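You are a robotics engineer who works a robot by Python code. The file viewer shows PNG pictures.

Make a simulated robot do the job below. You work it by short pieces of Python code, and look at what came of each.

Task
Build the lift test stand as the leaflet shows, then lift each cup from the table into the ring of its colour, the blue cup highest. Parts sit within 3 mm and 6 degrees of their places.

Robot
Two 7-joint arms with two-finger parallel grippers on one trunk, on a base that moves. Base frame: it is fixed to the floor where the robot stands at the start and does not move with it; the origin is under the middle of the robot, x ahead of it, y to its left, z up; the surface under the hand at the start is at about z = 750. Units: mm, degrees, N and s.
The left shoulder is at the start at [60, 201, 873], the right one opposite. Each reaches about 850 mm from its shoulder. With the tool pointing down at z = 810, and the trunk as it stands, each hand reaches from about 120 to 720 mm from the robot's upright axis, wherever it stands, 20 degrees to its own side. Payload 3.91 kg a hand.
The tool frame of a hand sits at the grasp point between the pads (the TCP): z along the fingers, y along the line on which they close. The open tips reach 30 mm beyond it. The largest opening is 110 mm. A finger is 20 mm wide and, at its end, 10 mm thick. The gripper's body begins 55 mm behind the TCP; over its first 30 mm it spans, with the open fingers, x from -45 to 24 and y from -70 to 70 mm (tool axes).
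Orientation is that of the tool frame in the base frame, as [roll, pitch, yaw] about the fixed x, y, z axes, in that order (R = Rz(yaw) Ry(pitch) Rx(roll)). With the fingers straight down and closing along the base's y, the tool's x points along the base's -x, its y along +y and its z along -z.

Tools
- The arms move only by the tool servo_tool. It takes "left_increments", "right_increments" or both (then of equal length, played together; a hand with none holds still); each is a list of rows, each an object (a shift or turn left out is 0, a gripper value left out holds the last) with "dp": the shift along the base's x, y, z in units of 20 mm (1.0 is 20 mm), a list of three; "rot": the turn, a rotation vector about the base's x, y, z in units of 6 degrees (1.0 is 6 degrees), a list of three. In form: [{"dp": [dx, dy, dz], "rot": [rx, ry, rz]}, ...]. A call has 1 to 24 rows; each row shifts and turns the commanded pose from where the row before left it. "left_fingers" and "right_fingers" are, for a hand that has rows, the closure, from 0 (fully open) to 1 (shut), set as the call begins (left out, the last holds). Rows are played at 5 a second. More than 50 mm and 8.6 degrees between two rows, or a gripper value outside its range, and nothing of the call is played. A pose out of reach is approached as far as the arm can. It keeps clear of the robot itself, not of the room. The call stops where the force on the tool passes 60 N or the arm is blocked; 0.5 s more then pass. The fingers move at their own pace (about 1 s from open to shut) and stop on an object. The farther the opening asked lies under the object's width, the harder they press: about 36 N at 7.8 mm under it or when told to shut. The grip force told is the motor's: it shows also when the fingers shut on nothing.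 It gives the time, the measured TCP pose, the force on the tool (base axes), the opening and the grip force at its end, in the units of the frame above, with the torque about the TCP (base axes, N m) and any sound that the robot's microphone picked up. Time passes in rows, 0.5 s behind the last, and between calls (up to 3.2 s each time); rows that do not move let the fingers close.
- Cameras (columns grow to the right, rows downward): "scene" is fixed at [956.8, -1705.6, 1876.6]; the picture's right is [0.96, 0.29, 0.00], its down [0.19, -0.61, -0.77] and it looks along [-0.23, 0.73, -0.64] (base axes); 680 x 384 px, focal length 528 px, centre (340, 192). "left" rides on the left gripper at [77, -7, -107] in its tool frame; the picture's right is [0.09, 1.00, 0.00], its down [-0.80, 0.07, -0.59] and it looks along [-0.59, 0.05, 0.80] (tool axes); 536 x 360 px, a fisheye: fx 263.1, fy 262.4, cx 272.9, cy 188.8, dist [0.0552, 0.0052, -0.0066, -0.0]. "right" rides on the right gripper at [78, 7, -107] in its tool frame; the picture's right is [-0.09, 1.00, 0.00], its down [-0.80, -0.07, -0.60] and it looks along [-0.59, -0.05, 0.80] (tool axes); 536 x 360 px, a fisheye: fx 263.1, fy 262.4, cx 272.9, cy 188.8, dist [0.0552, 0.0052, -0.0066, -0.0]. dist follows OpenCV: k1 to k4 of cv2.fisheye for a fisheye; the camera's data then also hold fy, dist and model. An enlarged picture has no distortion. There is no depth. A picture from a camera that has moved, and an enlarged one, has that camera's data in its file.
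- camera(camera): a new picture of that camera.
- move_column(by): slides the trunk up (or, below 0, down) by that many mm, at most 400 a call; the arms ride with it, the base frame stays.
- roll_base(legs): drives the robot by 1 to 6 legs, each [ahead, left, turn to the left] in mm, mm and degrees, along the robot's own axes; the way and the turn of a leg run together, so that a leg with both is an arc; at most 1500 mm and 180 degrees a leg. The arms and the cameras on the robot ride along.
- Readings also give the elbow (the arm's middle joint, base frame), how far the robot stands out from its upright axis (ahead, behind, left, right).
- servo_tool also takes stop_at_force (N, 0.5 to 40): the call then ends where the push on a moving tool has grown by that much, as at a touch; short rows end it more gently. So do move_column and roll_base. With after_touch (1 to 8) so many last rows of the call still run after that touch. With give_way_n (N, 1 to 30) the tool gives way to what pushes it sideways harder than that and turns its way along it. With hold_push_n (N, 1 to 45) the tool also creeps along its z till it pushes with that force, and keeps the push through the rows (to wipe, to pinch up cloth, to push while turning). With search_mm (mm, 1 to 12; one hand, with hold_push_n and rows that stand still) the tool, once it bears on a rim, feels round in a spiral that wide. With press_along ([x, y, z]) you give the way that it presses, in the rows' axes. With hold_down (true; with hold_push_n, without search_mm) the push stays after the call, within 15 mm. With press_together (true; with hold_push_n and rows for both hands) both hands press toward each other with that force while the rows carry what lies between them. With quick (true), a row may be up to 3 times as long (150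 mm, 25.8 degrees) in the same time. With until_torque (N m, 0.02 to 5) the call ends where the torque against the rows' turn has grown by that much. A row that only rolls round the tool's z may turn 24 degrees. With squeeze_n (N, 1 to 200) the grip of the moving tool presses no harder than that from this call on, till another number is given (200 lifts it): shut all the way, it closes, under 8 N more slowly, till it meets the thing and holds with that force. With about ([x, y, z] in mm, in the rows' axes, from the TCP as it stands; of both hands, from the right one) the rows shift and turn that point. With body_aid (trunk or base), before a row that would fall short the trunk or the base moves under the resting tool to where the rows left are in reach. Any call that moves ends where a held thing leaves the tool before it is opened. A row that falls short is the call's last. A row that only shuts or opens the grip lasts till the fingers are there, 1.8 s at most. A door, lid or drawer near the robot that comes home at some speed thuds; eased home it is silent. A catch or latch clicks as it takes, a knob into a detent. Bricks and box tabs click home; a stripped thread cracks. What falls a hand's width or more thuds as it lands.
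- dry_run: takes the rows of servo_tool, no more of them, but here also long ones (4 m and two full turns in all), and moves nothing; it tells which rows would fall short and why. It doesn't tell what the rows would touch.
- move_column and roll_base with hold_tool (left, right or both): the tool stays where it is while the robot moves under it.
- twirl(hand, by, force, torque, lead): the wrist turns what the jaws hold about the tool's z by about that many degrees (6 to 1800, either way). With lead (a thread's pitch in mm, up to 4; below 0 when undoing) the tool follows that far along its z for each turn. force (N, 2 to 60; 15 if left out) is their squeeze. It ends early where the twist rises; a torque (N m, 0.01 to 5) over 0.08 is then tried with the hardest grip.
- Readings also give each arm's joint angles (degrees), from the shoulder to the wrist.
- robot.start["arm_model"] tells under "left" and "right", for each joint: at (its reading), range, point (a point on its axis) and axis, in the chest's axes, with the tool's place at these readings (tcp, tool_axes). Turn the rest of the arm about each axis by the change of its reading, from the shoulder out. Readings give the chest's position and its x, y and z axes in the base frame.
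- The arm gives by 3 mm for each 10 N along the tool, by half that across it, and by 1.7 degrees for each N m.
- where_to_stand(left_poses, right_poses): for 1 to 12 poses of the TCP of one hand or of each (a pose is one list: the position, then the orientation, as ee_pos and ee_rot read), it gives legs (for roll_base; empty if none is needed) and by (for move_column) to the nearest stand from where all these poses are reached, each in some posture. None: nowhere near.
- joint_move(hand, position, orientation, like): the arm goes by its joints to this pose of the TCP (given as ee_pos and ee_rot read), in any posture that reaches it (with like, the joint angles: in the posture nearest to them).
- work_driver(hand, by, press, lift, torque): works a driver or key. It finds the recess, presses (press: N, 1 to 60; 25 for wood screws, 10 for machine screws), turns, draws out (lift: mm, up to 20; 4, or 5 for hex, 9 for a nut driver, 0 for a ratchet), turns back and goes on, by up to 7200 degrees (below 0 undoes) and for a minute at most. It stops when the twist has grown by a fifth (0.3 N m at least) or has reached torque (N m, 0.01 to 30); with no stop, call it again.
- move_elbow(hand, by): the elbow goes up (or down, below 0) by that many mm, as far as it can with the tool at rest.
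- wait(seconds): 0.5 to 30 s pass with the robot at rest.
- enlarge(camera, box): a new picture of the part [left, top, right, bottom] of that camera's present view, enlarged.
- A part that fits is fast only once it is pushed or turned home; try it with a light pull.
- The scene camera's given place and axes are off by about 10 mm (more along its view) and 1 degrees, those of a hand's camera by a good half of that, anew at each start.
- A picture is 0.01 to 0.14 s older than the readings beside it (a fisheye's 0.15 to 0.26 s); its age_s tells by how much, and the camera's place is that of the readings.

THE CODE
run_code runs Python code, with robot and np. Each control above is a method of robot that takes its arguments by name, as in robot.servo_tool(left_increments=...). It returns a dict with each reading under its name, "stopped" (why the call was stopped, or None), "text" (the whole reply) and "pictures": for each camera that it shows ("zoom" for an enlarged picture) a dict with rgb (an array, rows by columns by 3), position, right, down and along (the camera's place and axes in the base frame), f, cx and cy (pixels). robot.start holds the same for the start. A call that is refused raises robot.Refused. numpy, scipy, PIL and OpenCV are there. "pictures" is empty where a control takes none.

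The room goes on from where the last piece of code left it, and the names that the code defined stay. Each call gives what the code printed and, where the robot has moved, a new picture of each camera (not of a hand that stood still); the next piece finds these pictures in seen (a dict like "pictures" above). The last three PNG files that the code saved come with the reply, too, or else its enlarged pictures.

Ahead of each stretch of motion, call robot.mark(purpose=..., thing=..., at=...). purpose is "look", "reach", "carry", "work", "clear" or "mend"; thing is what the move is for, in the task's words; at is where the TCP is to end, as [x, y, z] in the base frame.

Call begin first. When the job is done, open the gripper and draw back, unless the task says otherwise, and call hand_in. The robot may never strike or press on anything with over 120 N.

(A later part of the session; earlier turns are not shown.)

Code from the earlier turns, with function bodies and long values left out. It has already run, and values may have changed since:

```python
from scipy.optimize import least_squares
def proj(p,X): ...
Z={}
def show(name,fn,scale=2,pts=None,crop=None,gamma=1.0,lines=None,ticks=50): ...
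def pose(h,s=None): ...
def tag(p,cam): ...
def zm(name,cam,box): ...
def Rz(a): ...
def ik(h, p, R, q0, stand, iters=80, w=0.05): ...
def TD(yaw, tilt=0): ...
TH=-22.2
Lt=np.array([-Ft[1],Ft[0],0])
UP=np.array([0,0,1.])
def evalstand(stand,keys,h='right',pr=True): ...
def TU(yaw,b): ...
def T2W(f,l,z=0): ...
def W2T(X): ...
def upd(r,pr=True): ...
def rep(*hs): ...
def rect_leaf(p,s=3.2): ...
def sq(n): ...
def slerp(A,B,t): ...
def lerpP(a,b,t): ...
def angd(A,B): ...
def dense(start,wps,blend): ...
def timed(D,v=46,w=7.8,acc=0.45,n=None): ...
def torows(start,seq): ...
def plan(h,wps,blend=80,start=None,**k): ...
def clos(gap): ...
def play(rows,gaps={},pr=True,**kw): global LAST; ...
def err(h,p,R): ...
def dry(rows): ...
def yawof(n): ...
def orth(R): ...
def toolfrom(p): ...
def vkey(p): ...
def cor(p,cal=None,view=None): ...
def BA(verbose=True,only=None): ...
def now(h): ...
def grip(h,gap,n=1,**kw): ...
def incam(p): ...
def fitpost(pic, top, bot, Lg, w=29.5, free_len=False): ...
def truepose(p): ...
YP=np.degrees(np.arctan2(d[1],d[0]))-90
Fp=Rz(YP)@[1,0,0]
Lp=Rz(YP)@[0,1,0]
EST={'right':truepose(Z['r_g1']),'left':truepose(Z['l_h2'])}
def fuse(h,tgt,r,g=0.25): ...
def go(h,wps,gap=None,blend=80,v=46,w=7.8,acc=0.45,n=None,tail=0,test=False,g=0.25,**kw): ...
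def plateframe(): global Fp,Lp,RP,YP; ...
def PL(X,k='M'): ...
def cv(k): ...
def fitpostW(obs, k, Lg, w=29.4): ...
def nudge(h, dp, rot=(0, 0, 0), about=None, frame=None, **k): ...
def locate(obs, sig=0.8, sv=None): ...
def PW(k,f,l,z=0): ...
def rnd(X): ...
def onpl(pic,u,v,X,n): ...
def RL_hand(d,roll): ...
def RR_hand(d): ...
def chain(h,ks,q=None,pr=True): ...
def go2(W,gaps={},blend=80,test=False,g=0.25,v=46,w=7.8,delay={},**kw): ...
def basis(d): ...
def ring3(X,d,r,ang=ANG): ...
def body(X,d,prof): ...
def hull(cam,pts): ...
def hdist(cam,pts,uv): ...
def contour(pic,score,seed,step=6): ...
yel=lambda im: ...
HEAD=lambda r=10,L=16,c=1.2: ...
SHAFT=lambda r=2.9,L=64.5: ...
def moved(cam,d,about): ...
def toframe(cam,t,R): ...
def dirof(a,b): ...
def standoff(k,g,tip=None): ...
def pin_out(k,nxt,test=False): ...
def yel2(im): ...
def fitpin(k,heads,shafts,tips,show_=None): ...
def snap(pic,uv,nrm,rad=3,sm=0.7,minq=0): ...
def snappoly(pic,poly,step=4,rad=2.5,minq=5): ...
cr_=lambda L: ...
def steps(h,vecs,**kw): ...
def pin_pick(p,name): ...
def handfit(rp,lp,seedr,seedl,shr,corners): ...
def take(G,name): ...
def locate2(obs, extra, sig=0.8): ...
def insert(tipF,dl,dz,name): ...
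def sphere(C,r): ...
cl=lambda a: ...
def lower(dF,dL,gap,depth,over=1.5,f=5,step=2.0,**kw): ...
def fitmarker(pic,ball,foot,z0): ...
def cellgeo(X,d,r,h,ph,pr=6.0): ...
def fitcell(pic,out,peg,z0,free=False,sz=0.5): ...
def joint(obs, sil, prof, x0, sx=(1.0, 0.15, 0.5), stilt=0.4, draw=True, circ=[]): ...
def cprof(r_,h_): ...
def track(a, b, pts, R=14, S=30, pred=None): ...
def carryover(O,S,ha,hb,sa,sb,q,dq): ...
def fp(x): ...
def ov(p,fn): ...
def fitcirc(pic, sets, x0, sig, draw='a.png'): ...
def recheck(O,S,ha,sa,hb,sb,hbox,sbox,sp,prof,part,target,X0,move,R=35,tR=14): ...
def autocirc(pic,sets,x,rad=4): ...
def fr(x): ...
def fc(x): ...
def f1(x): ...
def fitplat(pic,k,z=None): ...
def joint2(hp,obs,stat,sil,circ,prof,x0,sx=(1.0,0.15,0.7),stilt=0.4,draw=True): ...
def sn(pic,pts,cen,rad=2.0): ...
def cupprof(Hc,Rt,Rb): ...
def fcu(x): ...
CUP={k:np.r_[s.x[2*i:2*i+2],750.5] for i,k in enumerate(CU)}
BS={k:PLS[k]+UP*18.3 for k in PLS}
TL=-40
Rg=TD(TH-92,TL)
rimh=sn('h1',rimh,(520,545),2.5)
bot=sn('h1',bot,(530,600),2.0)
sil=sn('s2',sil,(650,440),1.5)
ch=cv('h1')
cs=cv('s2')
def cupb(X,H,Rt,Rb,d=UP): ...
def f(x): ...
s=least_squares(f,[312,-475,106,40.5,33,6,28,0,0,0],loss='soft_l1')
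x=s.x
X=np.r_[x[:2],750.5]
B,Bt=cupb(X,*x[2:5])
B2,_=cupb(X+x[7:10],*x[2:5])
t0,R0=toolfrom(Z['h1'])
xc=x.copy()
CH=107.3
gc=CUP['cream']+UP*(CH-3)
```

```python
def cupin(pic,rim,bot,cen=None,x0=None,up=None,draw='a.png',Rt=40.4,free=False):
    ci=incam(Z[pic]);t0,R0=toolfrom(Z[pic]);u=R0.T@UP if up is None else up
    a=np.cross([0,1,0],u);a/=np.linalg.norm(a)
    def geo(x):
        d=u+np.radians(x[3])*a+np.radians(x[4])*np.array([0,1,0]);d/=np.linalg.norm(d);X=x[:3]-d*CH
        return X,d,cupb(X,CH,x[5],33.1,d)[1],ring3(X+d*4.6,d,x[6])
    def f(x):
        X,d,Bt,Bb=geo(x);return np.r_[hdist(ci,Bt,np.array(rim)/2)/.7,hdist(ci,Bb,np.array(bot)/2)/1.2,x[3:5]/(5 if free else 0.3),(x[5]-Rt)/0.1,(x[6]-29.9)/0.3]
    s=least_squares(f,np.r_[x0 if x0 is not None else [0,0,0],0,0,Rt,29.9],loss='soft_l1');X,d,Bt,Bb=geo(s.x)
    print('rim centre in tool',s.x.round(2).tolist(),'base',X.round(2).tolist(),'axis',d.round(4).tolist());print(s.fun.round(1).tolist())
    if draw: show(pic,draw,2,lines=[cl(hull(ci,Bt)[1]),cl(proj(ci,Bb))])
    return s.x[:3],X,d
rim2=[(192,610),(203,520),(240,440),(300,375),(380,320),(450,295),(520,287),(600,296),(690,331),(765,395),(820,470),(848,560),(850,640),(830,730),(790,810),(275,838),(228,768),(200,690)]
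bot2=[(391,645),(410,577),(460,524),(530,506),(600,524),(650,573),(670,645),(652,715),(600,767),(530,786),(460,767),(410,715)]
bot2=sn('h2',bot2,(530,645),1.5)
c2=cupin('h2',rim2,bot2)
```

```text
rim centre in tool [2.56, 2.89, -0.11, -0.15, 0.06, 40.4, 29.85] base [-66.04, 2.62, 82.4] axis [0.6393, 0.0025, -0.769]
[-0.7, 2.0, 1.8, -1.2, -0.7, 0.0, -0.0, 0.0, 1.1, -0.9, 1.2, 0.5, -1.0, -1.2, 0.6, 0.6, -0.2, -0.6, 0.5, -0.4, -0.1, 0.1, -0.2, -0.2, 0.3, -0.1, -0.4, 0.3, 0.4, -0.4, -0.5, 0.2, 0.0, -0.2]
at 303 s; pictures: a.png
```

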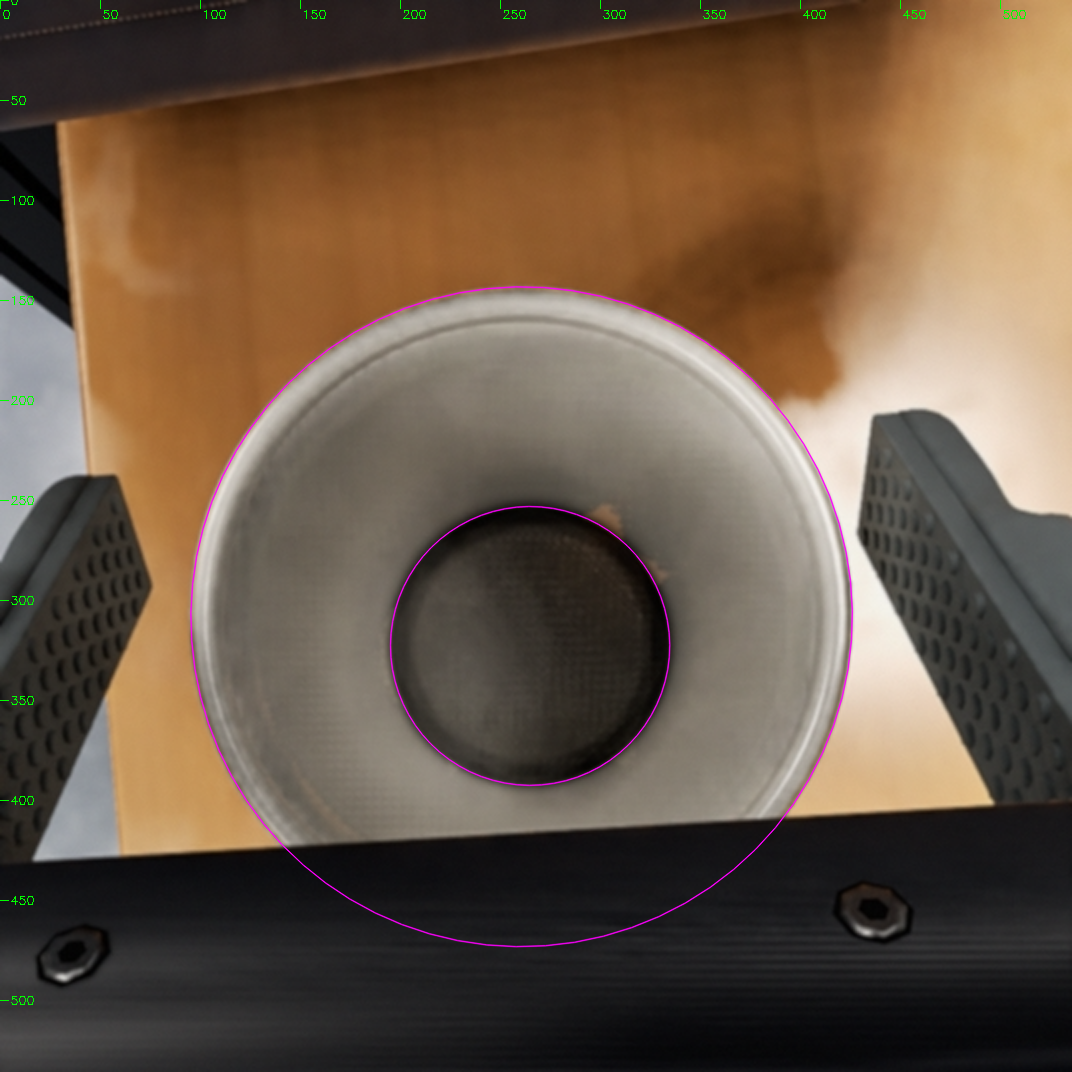

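```python
gc=gc+Rg@np.array([1.5,2.4,1.0])
robot.mark(purpose='reach',thing='cream cup',at=gc.round(1).tolist())
r=go('right',[(gc,Rg)],n=1,g=0)
r=grip('right',0,squeeze_n=25)
print(r['text'])
zm('h3','right',[168,80,398,260])
show('h3','a.png',2)
zm('s3','scene',[232,135,292,190])
show('s3','b.png',2)
```

```text
t 303.7 stopped None
   ["right joints allow a turn about the tool's z of: [50.0, -50.0]"]
right pos [312.6, -471.8, 854.9] rot [179.9, -39.4, 65.4] F [0.1, -0.2, -0.3] M [0.01, -0.03, 0.01] gap 103.8 grip 0.0 q [63.1, 38.2, -45.7, 135.4, 35.1, 42.5, -45.5]
base [408.3, -188.3, -21.6] chest [407.6, -190.6, 1100.7]
  err [-0.9  2.5 -0.1] [-0.58, 0.18, -0.46]
t 305.6 stopped None
   ["right joints allow a turn about the tool's z of: [260.0, -190.0]"]
right pos [312.3, -471.3, 854.6] rot [-179.9, -39.5, 65.1] F [-0.6, -0.9, 0.5] M [-0.01, 0.02, 0.01] gap 80.7 grip 21.1 q [63.1, 38.3, -45.7, 135.4, 35.1, 42.4, -45.4]
base [408.3, -188.3, -21.6] chest [407.5, -190.7, 1100.7]
time_s: 305.6
left_ee_pos: [841.9, -62.3, 1061.0]
left_ee_rot: [-180.0, 0.0, 119.9]
left_force: [-0.3, 0.2, 0.3]
left_mean force: [-0.05, 0.1, -0.04]
left_moment: [0.01, -0.01, -0.02]
left_finger_gap: 23.9
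left_grasp_force: 0.1
left_joint angles: [34.6, 4.8, 33.2, 115.7, -25.7, 62.2, -27.4]
left_elbow: [605.4, 87.6, 1410.9]
right_ee_pos: [312.3, -471.3, 854.6]
right_ee_rot: [-179.9, -39.5, 65.1]
right_force: [-0.6, -0.9, 0.5]
right_mean force: [-0.21, -0.29, -0.07]
right_moment: [-0.01, 0.02, 0.01]
right_finger_gap: 80.7
right_grasp_force: 21.1
right_joint angles: [63.1, 38.3, -45.7, 135.4, 35.1, 42.4, -45.4]
right_elbow: [378.8, -682.3, 1286.8]
right joints allow a turn about the tool's z of: [260.0, -190.0]
trunk travel left (down, up): [-545.0, 45.0]
robot x, y, heading: [408.3, -188.3, -21.6]
stands out: [409.0, 287.0, 398.0, 533.0]
chest position: [407.5, -190.7, 1100.7]
chest axes: [[0.9298, -0.3681, -0.0007], [0.3681, 0.9298, 0.0005], [0.0005, -0.0008, 1.0]]
at 306 s; pictures: scene, right, a.png, b.png
```

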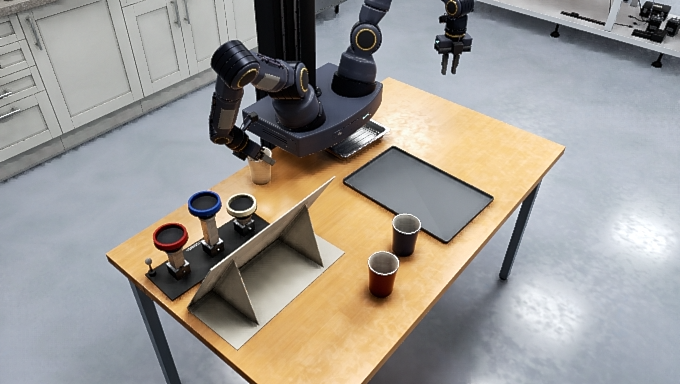

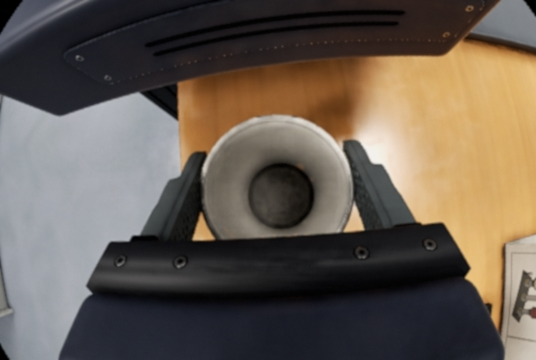

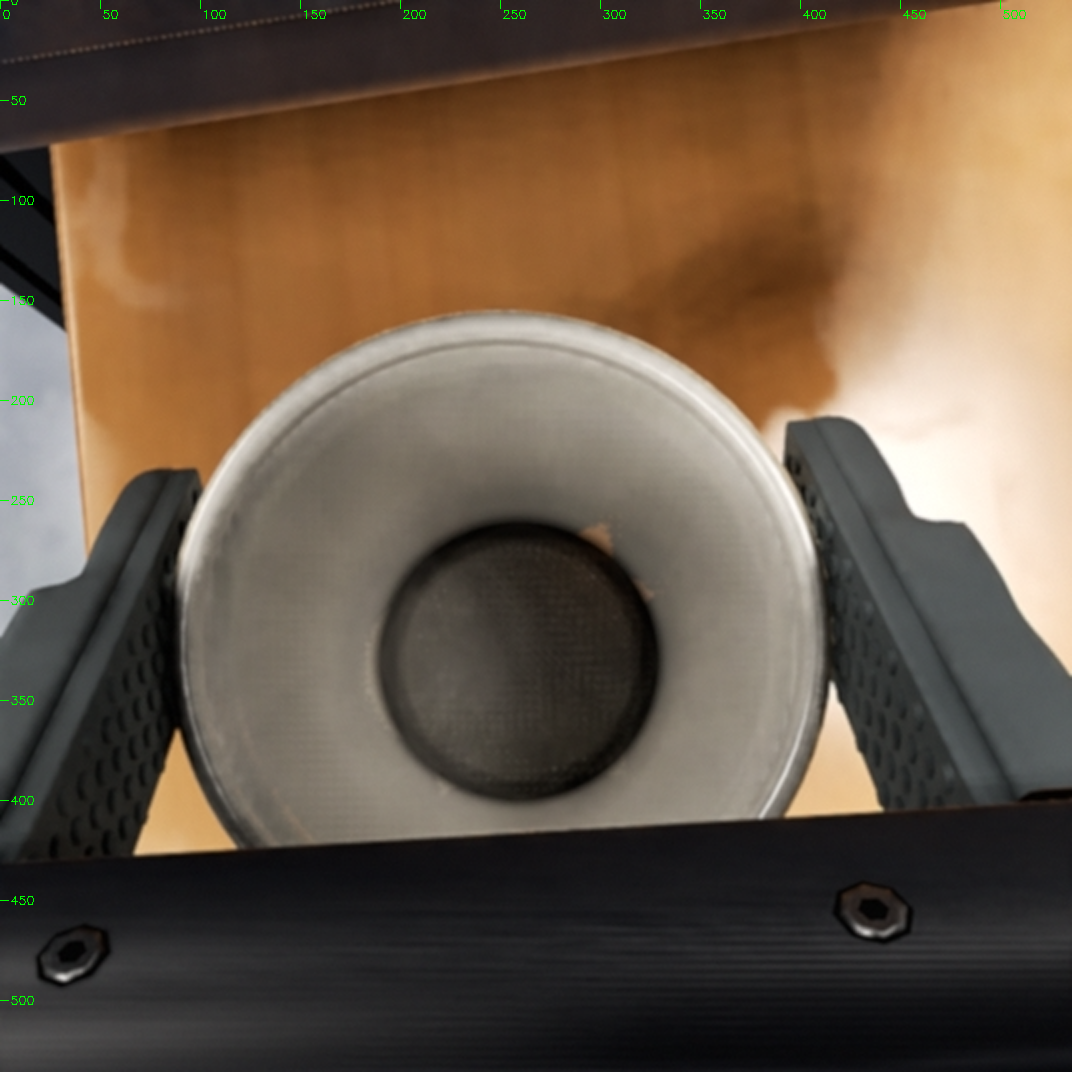

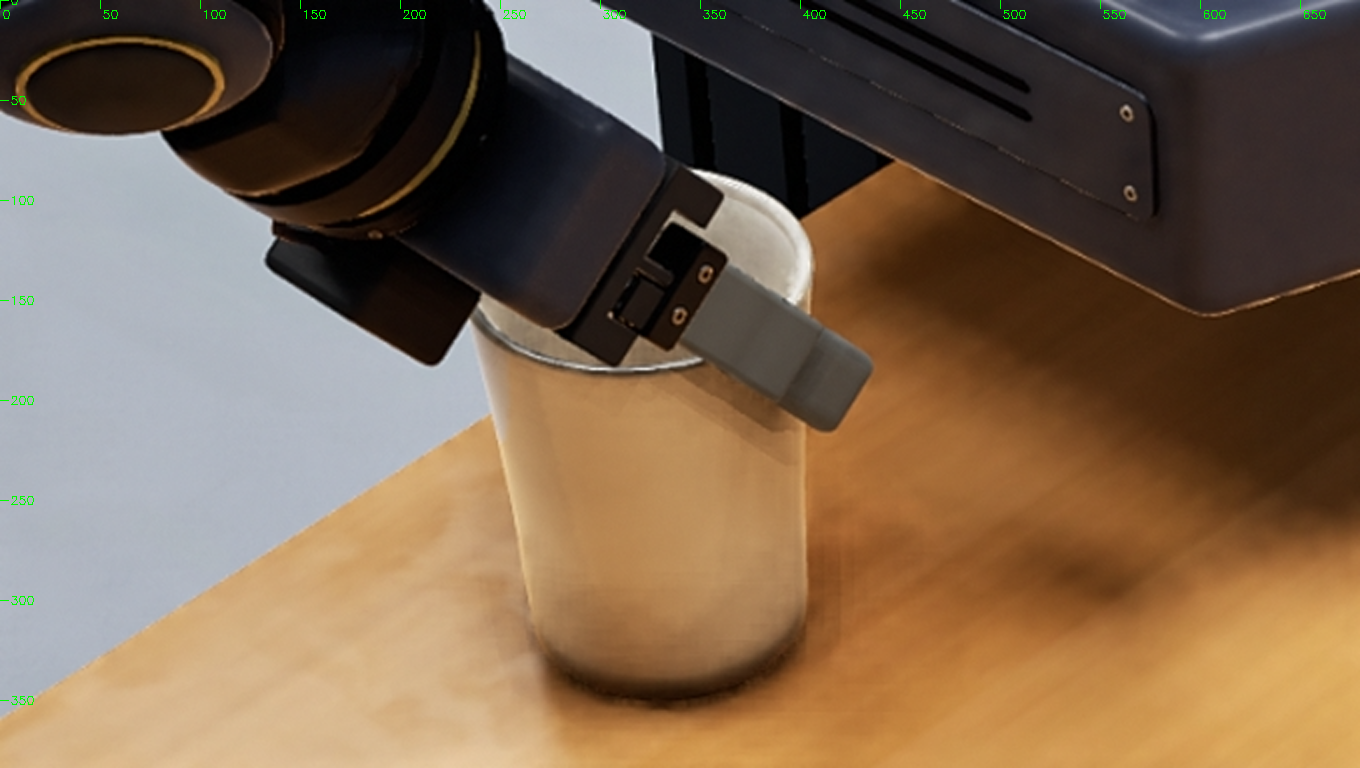

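```python
rim3=[(177,620),(186,545),(222,465),(280,398),(360,342),(430,318),(505,310),(590,319),(680,356),(750,415),(805,500),(828,600),(828,690),(812,760),(787,815),(240,845),(205,790),(185,725)]
bot3=[(379,660),(398,592),(448,539),(519,520),(590,538),(640,588),(659,660),(641,730),(590,782),(519,801),(448,782),(398,730)]
bot3=sn('h3',bot3,(519,660),1.5)
c3=cupin('h3',rim3,bot3)
print(pose('right')[0].round(1).tolist(), (pose('right')[0]+pose('right')[1]@c3[1]).round(1).tolist())
Xb=c3[1]
Rp=TD(YP-188,TL)
hv=BS['L']+UP*19-Rp@Xb
print('hover',hv.round(1).tolist())
W_=[(gc+UP*50-Lt*10,Rg,30),(T2W(495,-395,985),TD(TH-125,TL),60),(hv+UP*20,Rp,20),(hv,Rp)]
rows,seq=plan('right',W_,80,start=EST['right'],v=30,w=6.5,acc=0.3)
print(len(rows))
for t_,R_ in seq: print(np.round(W2T(t_+R_@Xb),0).tolist(), round(float((R_@c3[2])[2]),5))
print(dry({'right':rows[:24]}))
```

```text
rim centre in tool [0.82, 0.56, -2.32, -0.24, 0.31, 40.4, 29.97] base [-68.02, 0.04, 79.99] axis [0.6415, 0.0049, -0.7671]
[-3.1, 0.2, 0.4, -0.9, -0.1, -0.3, -0.6, 0.9, 2.2, 1.5, 0.4, -3.5, -2.6, -0.6, 1.0, 1.2, 1.5, -1.6, 0.5, 0.3, -0.5, -0.4, 0.7, -0.5, 0.0, -0.2, -0.2, 0.5, 0.2, -0.0, -0.8, 1.0, -0.0, 0.2]
[312.3, -471.3, 854.6] [311.5, -472.7, 749.6]
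hover [367.5, -721.5, 980.5]
21
[469.0, -322.0, 754.0] 0.99999
[469.0, -325.0, 766.0] 0.99999
[470.0, -330.0, 787.0] 0.99999
[474.0, -341.0, 811.0] 0.99999
[478.0, -354.0, 828.0] 0.99999
[483.0, -366.0, 843.0] 0.99999
[489.0, -378.0, 856.0] 0.99999
[496.0, -391.0, 866.0] 0.99999
[504.0, -403.0, 874.0] 0.99999
[514.0, -416.0, 879.0] 0.99999
[524.0, -428.0, 883.0] 0.99999
[534.0, -441.0, 885.0] 0.99999
[546.0, -454.0, 887.0] 0.99999
[557.0, -466.0, 888.0] 0.99999
[568.0, -479.0, 890.0] 0.99999
[579.0, -491.0, 891.0] 0.99999
[590.0, -504.0, 893.0] 0.99999
[601.0, -516.0, 894.0] 0.99999
[609.0, -525.0, 890.0] 0.99999
[612.0, -529.0, 880.0] 0.99999
[612.0, -529.0, 876.0] 0.99999
21 rows: every row is in reach
None
at 306 s; pictures: scene, a.png
```

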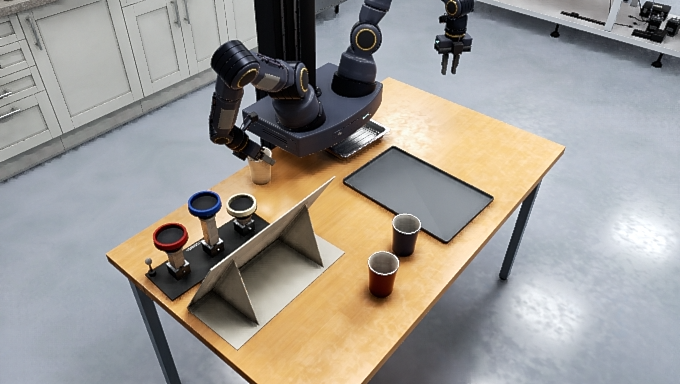

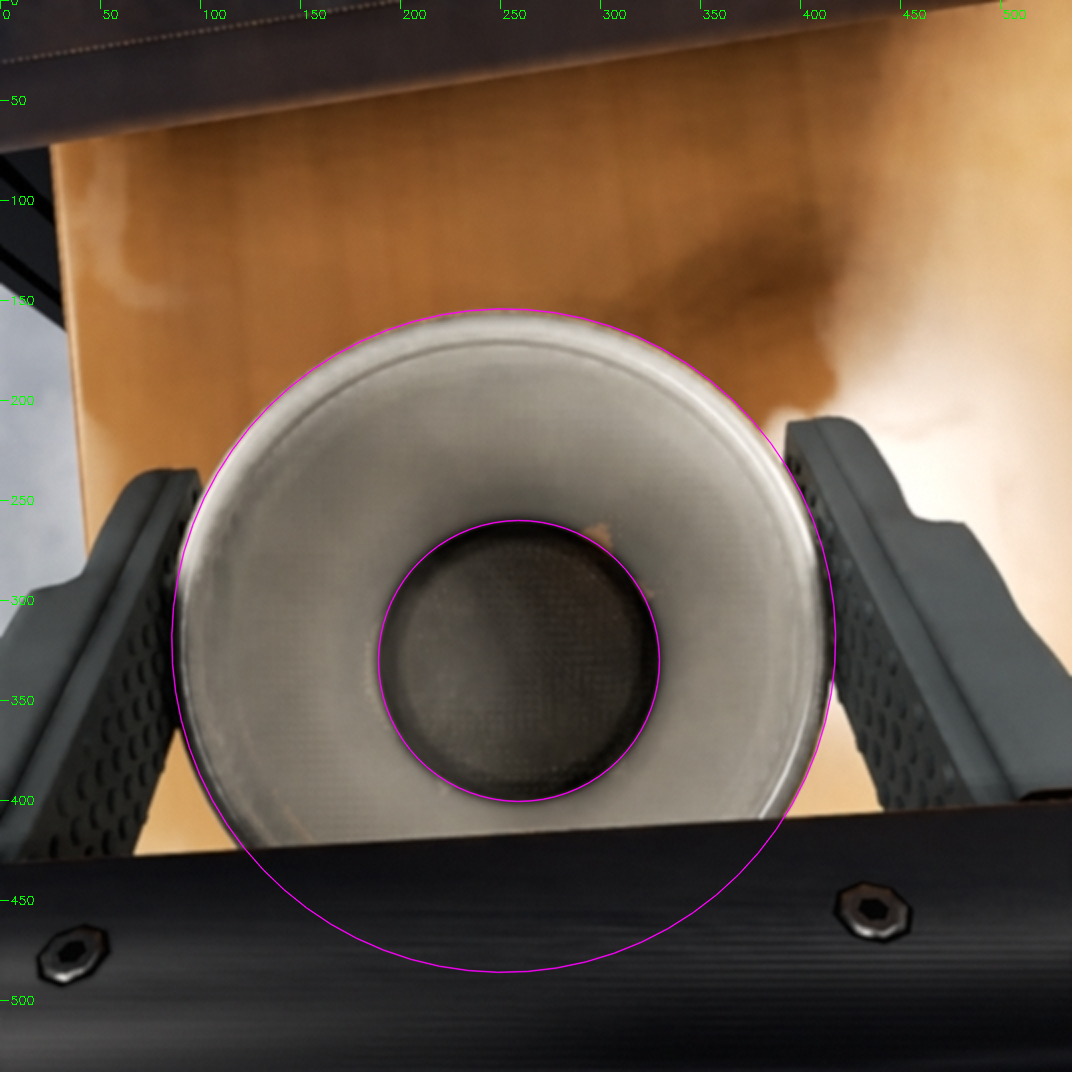

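```python
robot.mark(purpose='carry',thing='cream cup',at=(hv-UP*19).round(1).tolist())
r=go('right',W_,v=30,w=6.5,acc=0.3,g=0)
zm('h4','right',[168,80,398,260])
show('h4','a.png',2)
zm('s4','scene',[206,160,276,232])
show('s4','b.png',2)
```

```text
t 310.1 stopped None
   ["right joints allow a turn about the tool's z of: [140.0, -210.0]"]
right pos [366.9, -720.5, 981.7] rot [179.8, -39.4, -33.5] F [-0.1, 0.0, -2.6] M [-0.01, -0.03, -0.01] gap 80.7 grip 21.4 q [28.0, 8.5, -73.7, 128.4, 71.1, 55.2, 37.2]
base [408.3, -188.3, -21.6] chest [407.6, -190.8, 1101.1]
  err [-0.6  1.   1.2] [0.2, 0.59, -0.41]
at 310 s; pictures: scene, right, a.png, b.png
```

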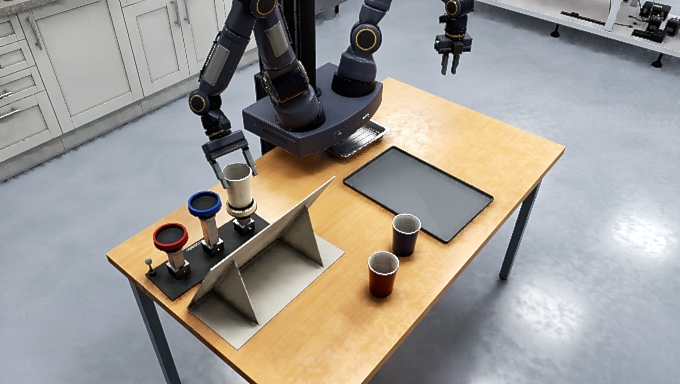

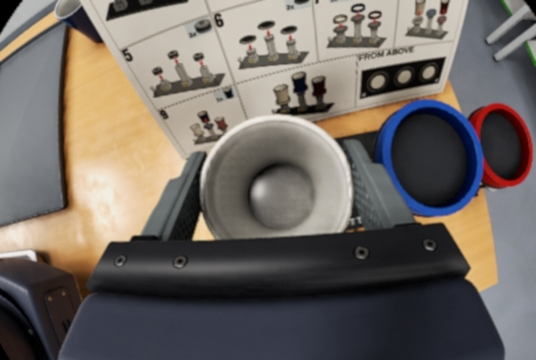

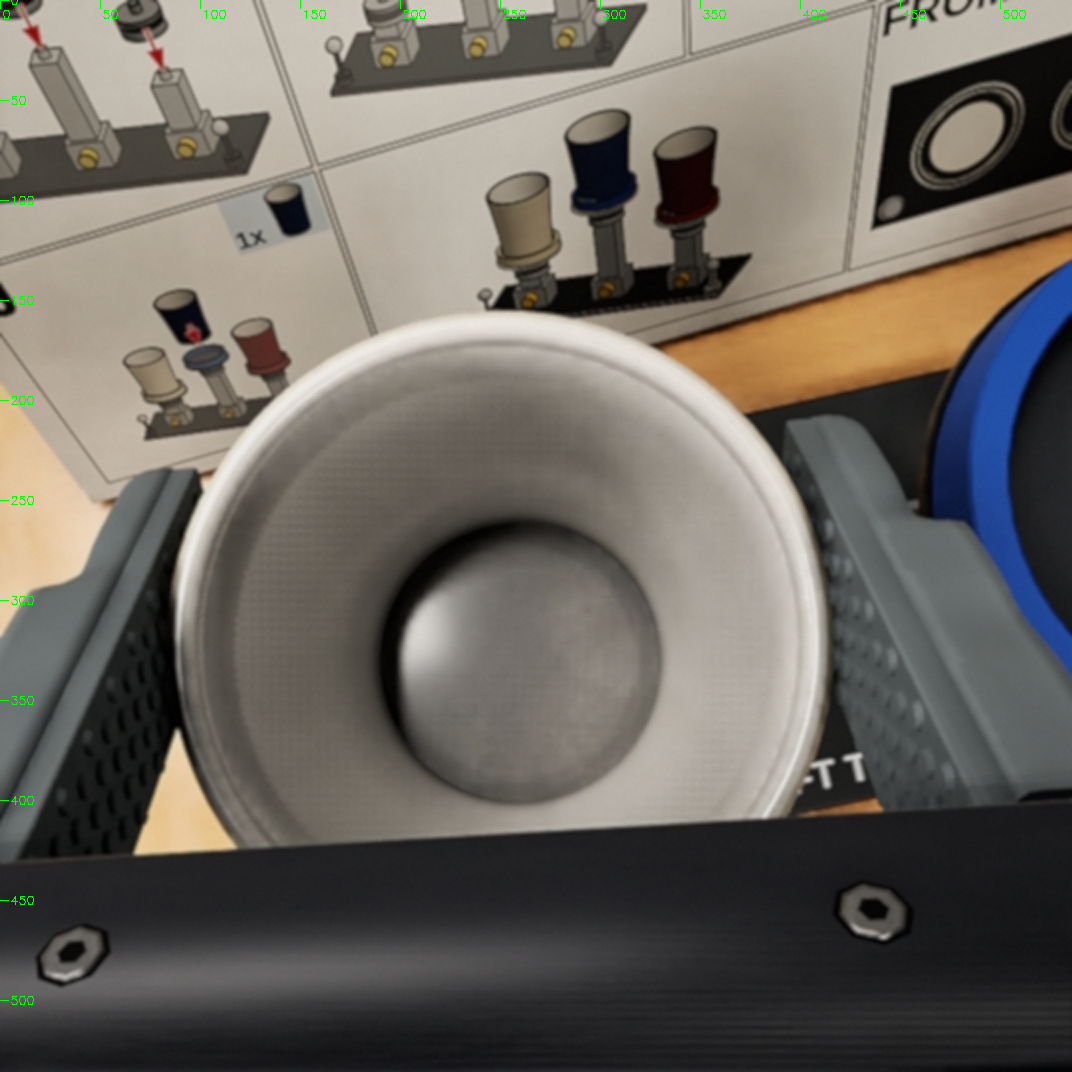

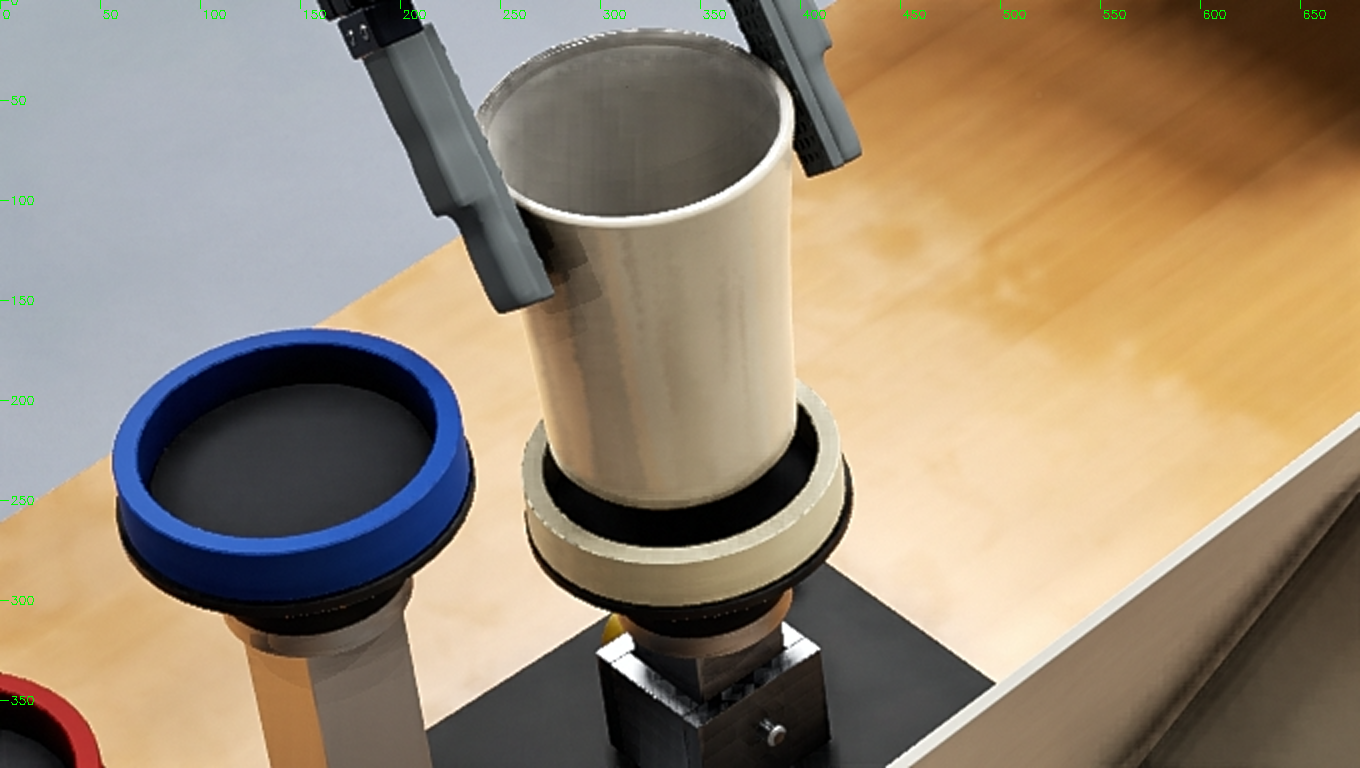

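```python
def cupring(pic,k,silp,ringin,ringout,zb,d=UP,draw='b.png'):
    cs=cv(pic);top=BS[k]+UP*11.5
    def geo(x):
        Xr=top+np.r_[x[:2],0];X=np.r_[BS[k][:2]+x[2:4],zb];dd=d+np.r_[np.radians(x[4:6]),0];dd/=np.linalg.norm(dd)
        return cupb(X,CH,40.4,x[6],dd)[0],ring3(Xr,UP,36.3),ring3(Xr,UP,42.5)
    def f(x):
        B,ri,ro=geo(x);return np.r_[hdist(cs,B,np.array(silp)/2)/.8,hdist(cs,ri,np.array(ringin)/2)/.7,hdist(cs,ro,np.array(ringout)/2)/.7,x[4:6]/0.5,(x[6]-33.1)/.3]
    s=least_squares(f,[0,0,0,0,0,0,33.1],loss='soft_l1');x=s.x;B,ri,ro=geo(x)
    print('ring off (F,L)',(np.r_[x[:2],0]@RP).round(2).tolist(),'cup off',(np.r_[x[2:4],0]@RP).round(2).tolist(),'cup-ring',(np.r_[x[2:4]-x[:2],0]@RP).round(2).tolist(),x[4:].round(2).tolist());print(s.fun.round(1).tolist())
    show(pic,draw,2,lines=[cl(hull(cs,B)[1]),cl(proj(cs,ri)),cl(proj(cs,ro))]);return np.r_[x[2:4]-x[:2],0]
t,R=pose('right');zb=(t+R@Xb)[2];print(zb,((t+R@Xb-BS['L'])@RP).round(1).tolist())
silp=[(550,455),(575,481),(620,502),(670,508),(720,498),(765,472),(792,438),(797,415),(480,108),(510,72),(560,44),(640,29),(700,33),(740,46),(794,110)]
rin=[(543,468),(553,500),(590,532),(660,547),(730,534),(785,500),(815,455),(815,425)]
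rout=[(523,465),(529,440),(540,424),(805,386),(825,405),(838,430)]
dv=cupring('s4','L',silp,rin,rout,zb)
Z['f4']=tag(robot.camera(camera='right')['pictures']['right'],'right')
zm('h5','right',[360,80,536,230]);c=cv('h5')
show('h5','a.png',2,lines=[cl(proj(c,ring3(BS[k]+UP*11.5,UP,r_))) for k in 'MR' for r_ in (36.3,42.5)])
```

```text
876.7180787921671 [-2.1, 0.5, 20.2]
ring off (F,L) [-1.86, 0.4, 0.0] cup off [-1.81, -0.55, 0.0] cup-ring [0.04, -0.95, 0.0] [0.5, -0.2, 32.99]
[2.3, -0.3, -1.5, -0.7, -0.7, -0.9, 0.5, 0.4, 0.4, -0.2, -0.5, -1.4, -0.9, -0.4, 0.8, 0.6, 0.1, 0.3, -0.1, -1.6, -3.2, -0.7, 1.8, -1.7, -1.2, -2.1, -1.5, -0.9, 0.1, 1.0, -0.4, -0.4]
at 310 s; pictures: b.png, a.png
```

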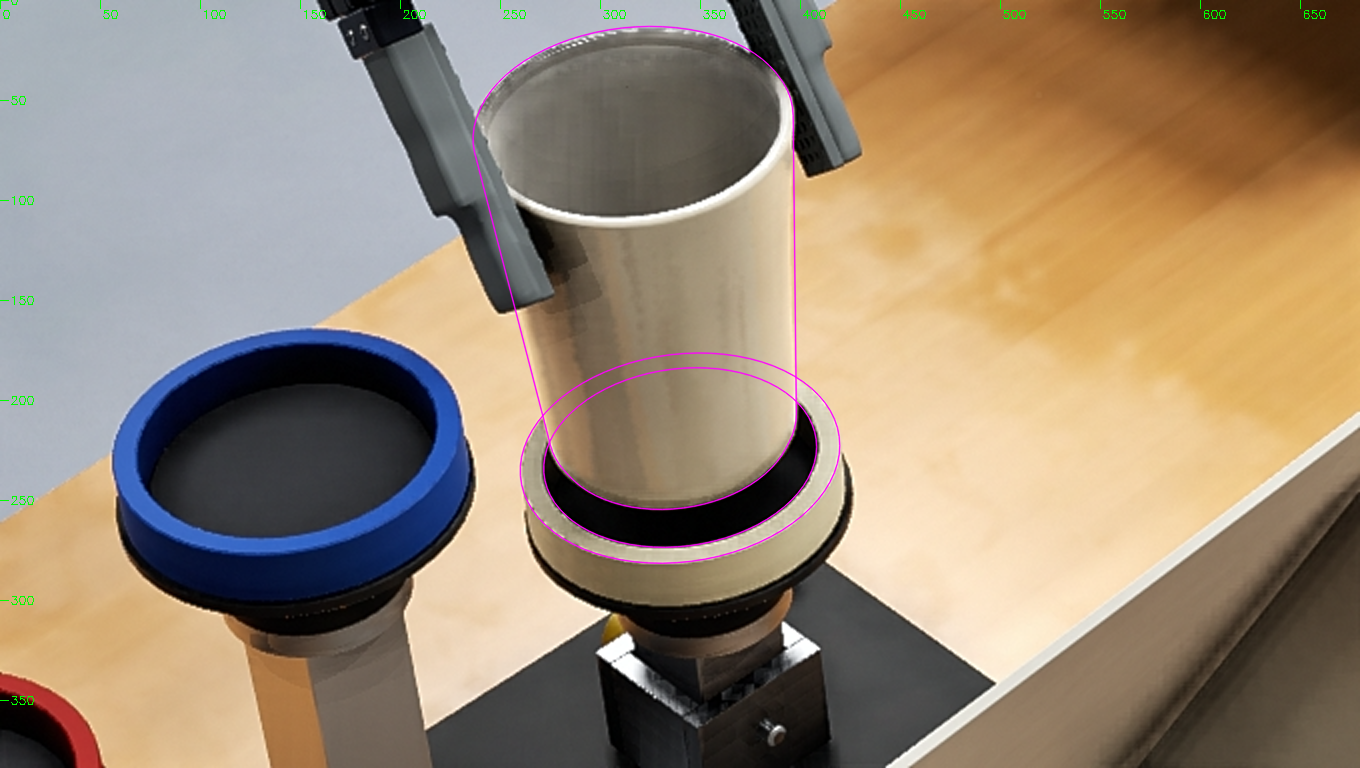

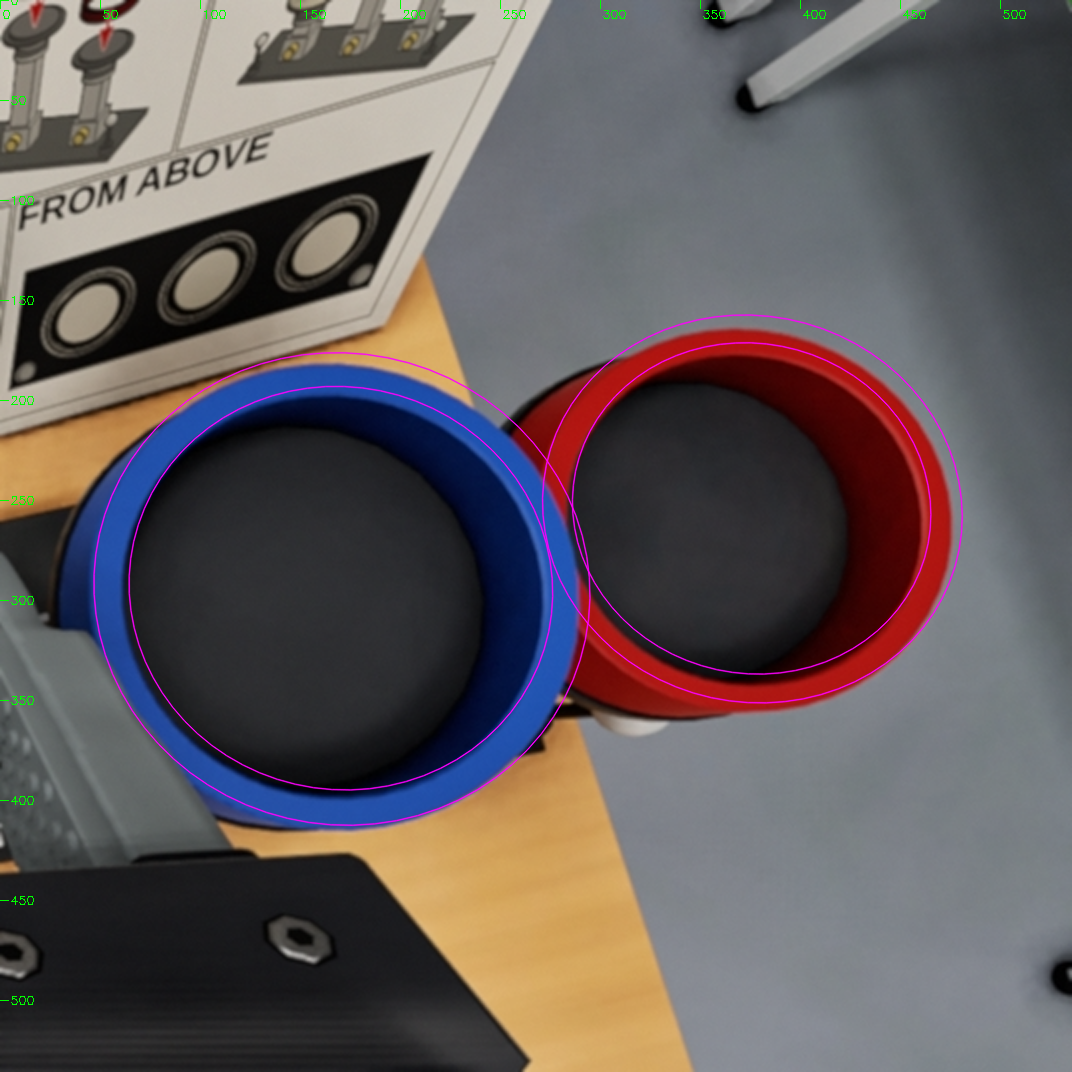

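```python
robot.mark(purpose='carry',thing='cream cup',at=(hv-UP*19).round(1).tolist())
r=steps('right',[-0.7*Fp+0.7*Lp-UP*4,-UP*5,-UP*4,-UP*3,-UP*1.5,-UP*1,-UP*1,-UP*1,-UP*1,-UP*1],stop_at_force=4)
t,R=pose('right');print(((t+R@Xb-BS['L'])@RP).round(1).tolist())
zm('s5','scene',[206,160,276,232])
show('s5','b.png',2)
```

```text
t 312.1 stopped stopped in row 8 (right hand): the force on the tool changed by as much as was asked; the commanded pose now lies on the row's line, as far along as the tool got
   ["right joints allow a turn about the tool's z of: [140.0, -200.0]", "stopped in row 8 (right hand): the force on the tool changed by as much as was asked; the commanded pose now lies on the row's line, as far along as the tool got"]
right pos [366.6, -718.7, 963.1] rot [179.8, -39.4, -33.4] F [-0.1, 0.2, -1.8] M [0.02, 0.01, 0.0] gap 80.7 grip 21.2 q [34.6, 15.4, -69.8, 129.1, 77.7, 59.7, 30.5]
base [408.2, -188.3, -21.6] chest [407.5, -190.7, 1101.1]
  moved [ -2.    2.1 -17.4] of [ -0.7   0.7 -22.5]
[-3.1, 2.0, 1.6]
at 312 s; pictures: scene, right, b.png
```

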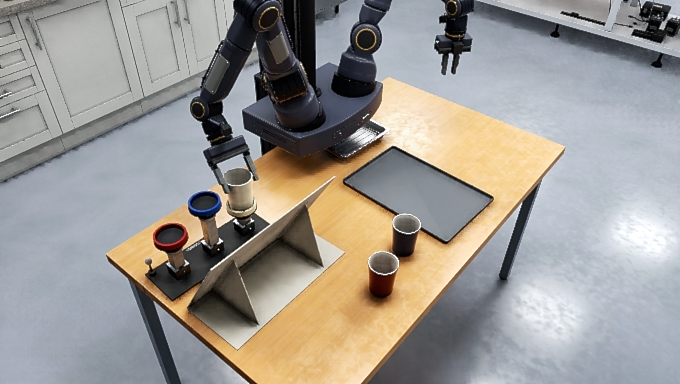

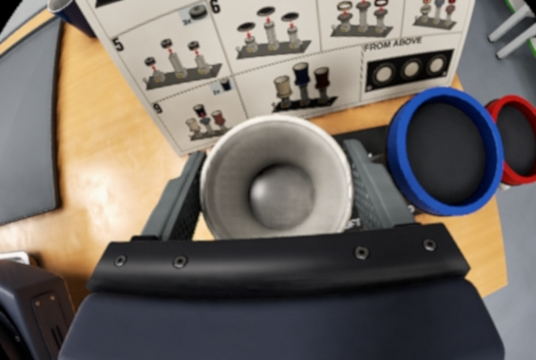

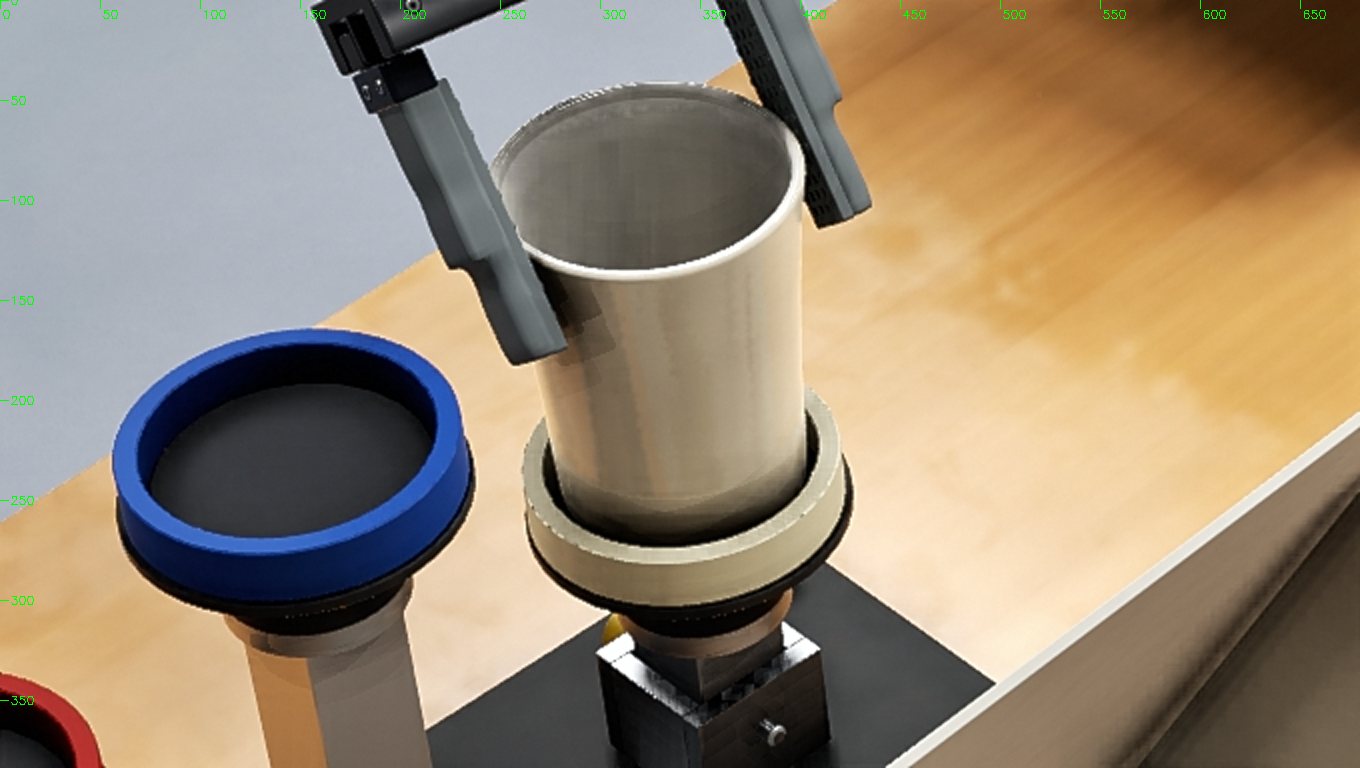

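```python
silp=[(494,160),(530,120),(580,95),(650,82),(710,87),(755,101),(805,165),(808,440),(559,480),(565,500)]
rin=[(543,468),(553,500),(590,532),(660,547),(730,534),(785,500),(815,455),(815,425)]
rout=[(523,465),(529,440),(540,424),(812,393),(825,405),(838,430)]
dv=cupring('s5','L',silp,rin,rout,BS['L'][2]+0.8)
print(EST['right'][0].round(1).tolist(),pose('right')[0].round(1).tolist())
show('s5','a.png',4,crop=(240,170,450,320))
```

```text
ring off (F,L) [-1.87, 0.4, 0.0] cup off [-1.88, 1.2, 0.0] cup-ring [-0.01, 0.8, 0.0] [0.11, 0.14, 33.13]
[0.8, 0.5, 0.1, -0.4, -0.8, 0.3, 1.1, 0.2, 0.2, -0.2, 0.5, 0.0, 0.3, -0.1, -1.6, -3.2, -0.7, 1.8, -1.8, -1.2, -2.2, -2.1, -0.9, 0.1, 0.2, 0.3, 0.1]
[366.6, -718.7, 963.1] [366.6, -718.7, 963.1]
at 312 s; pictures: b.png, a.png
```

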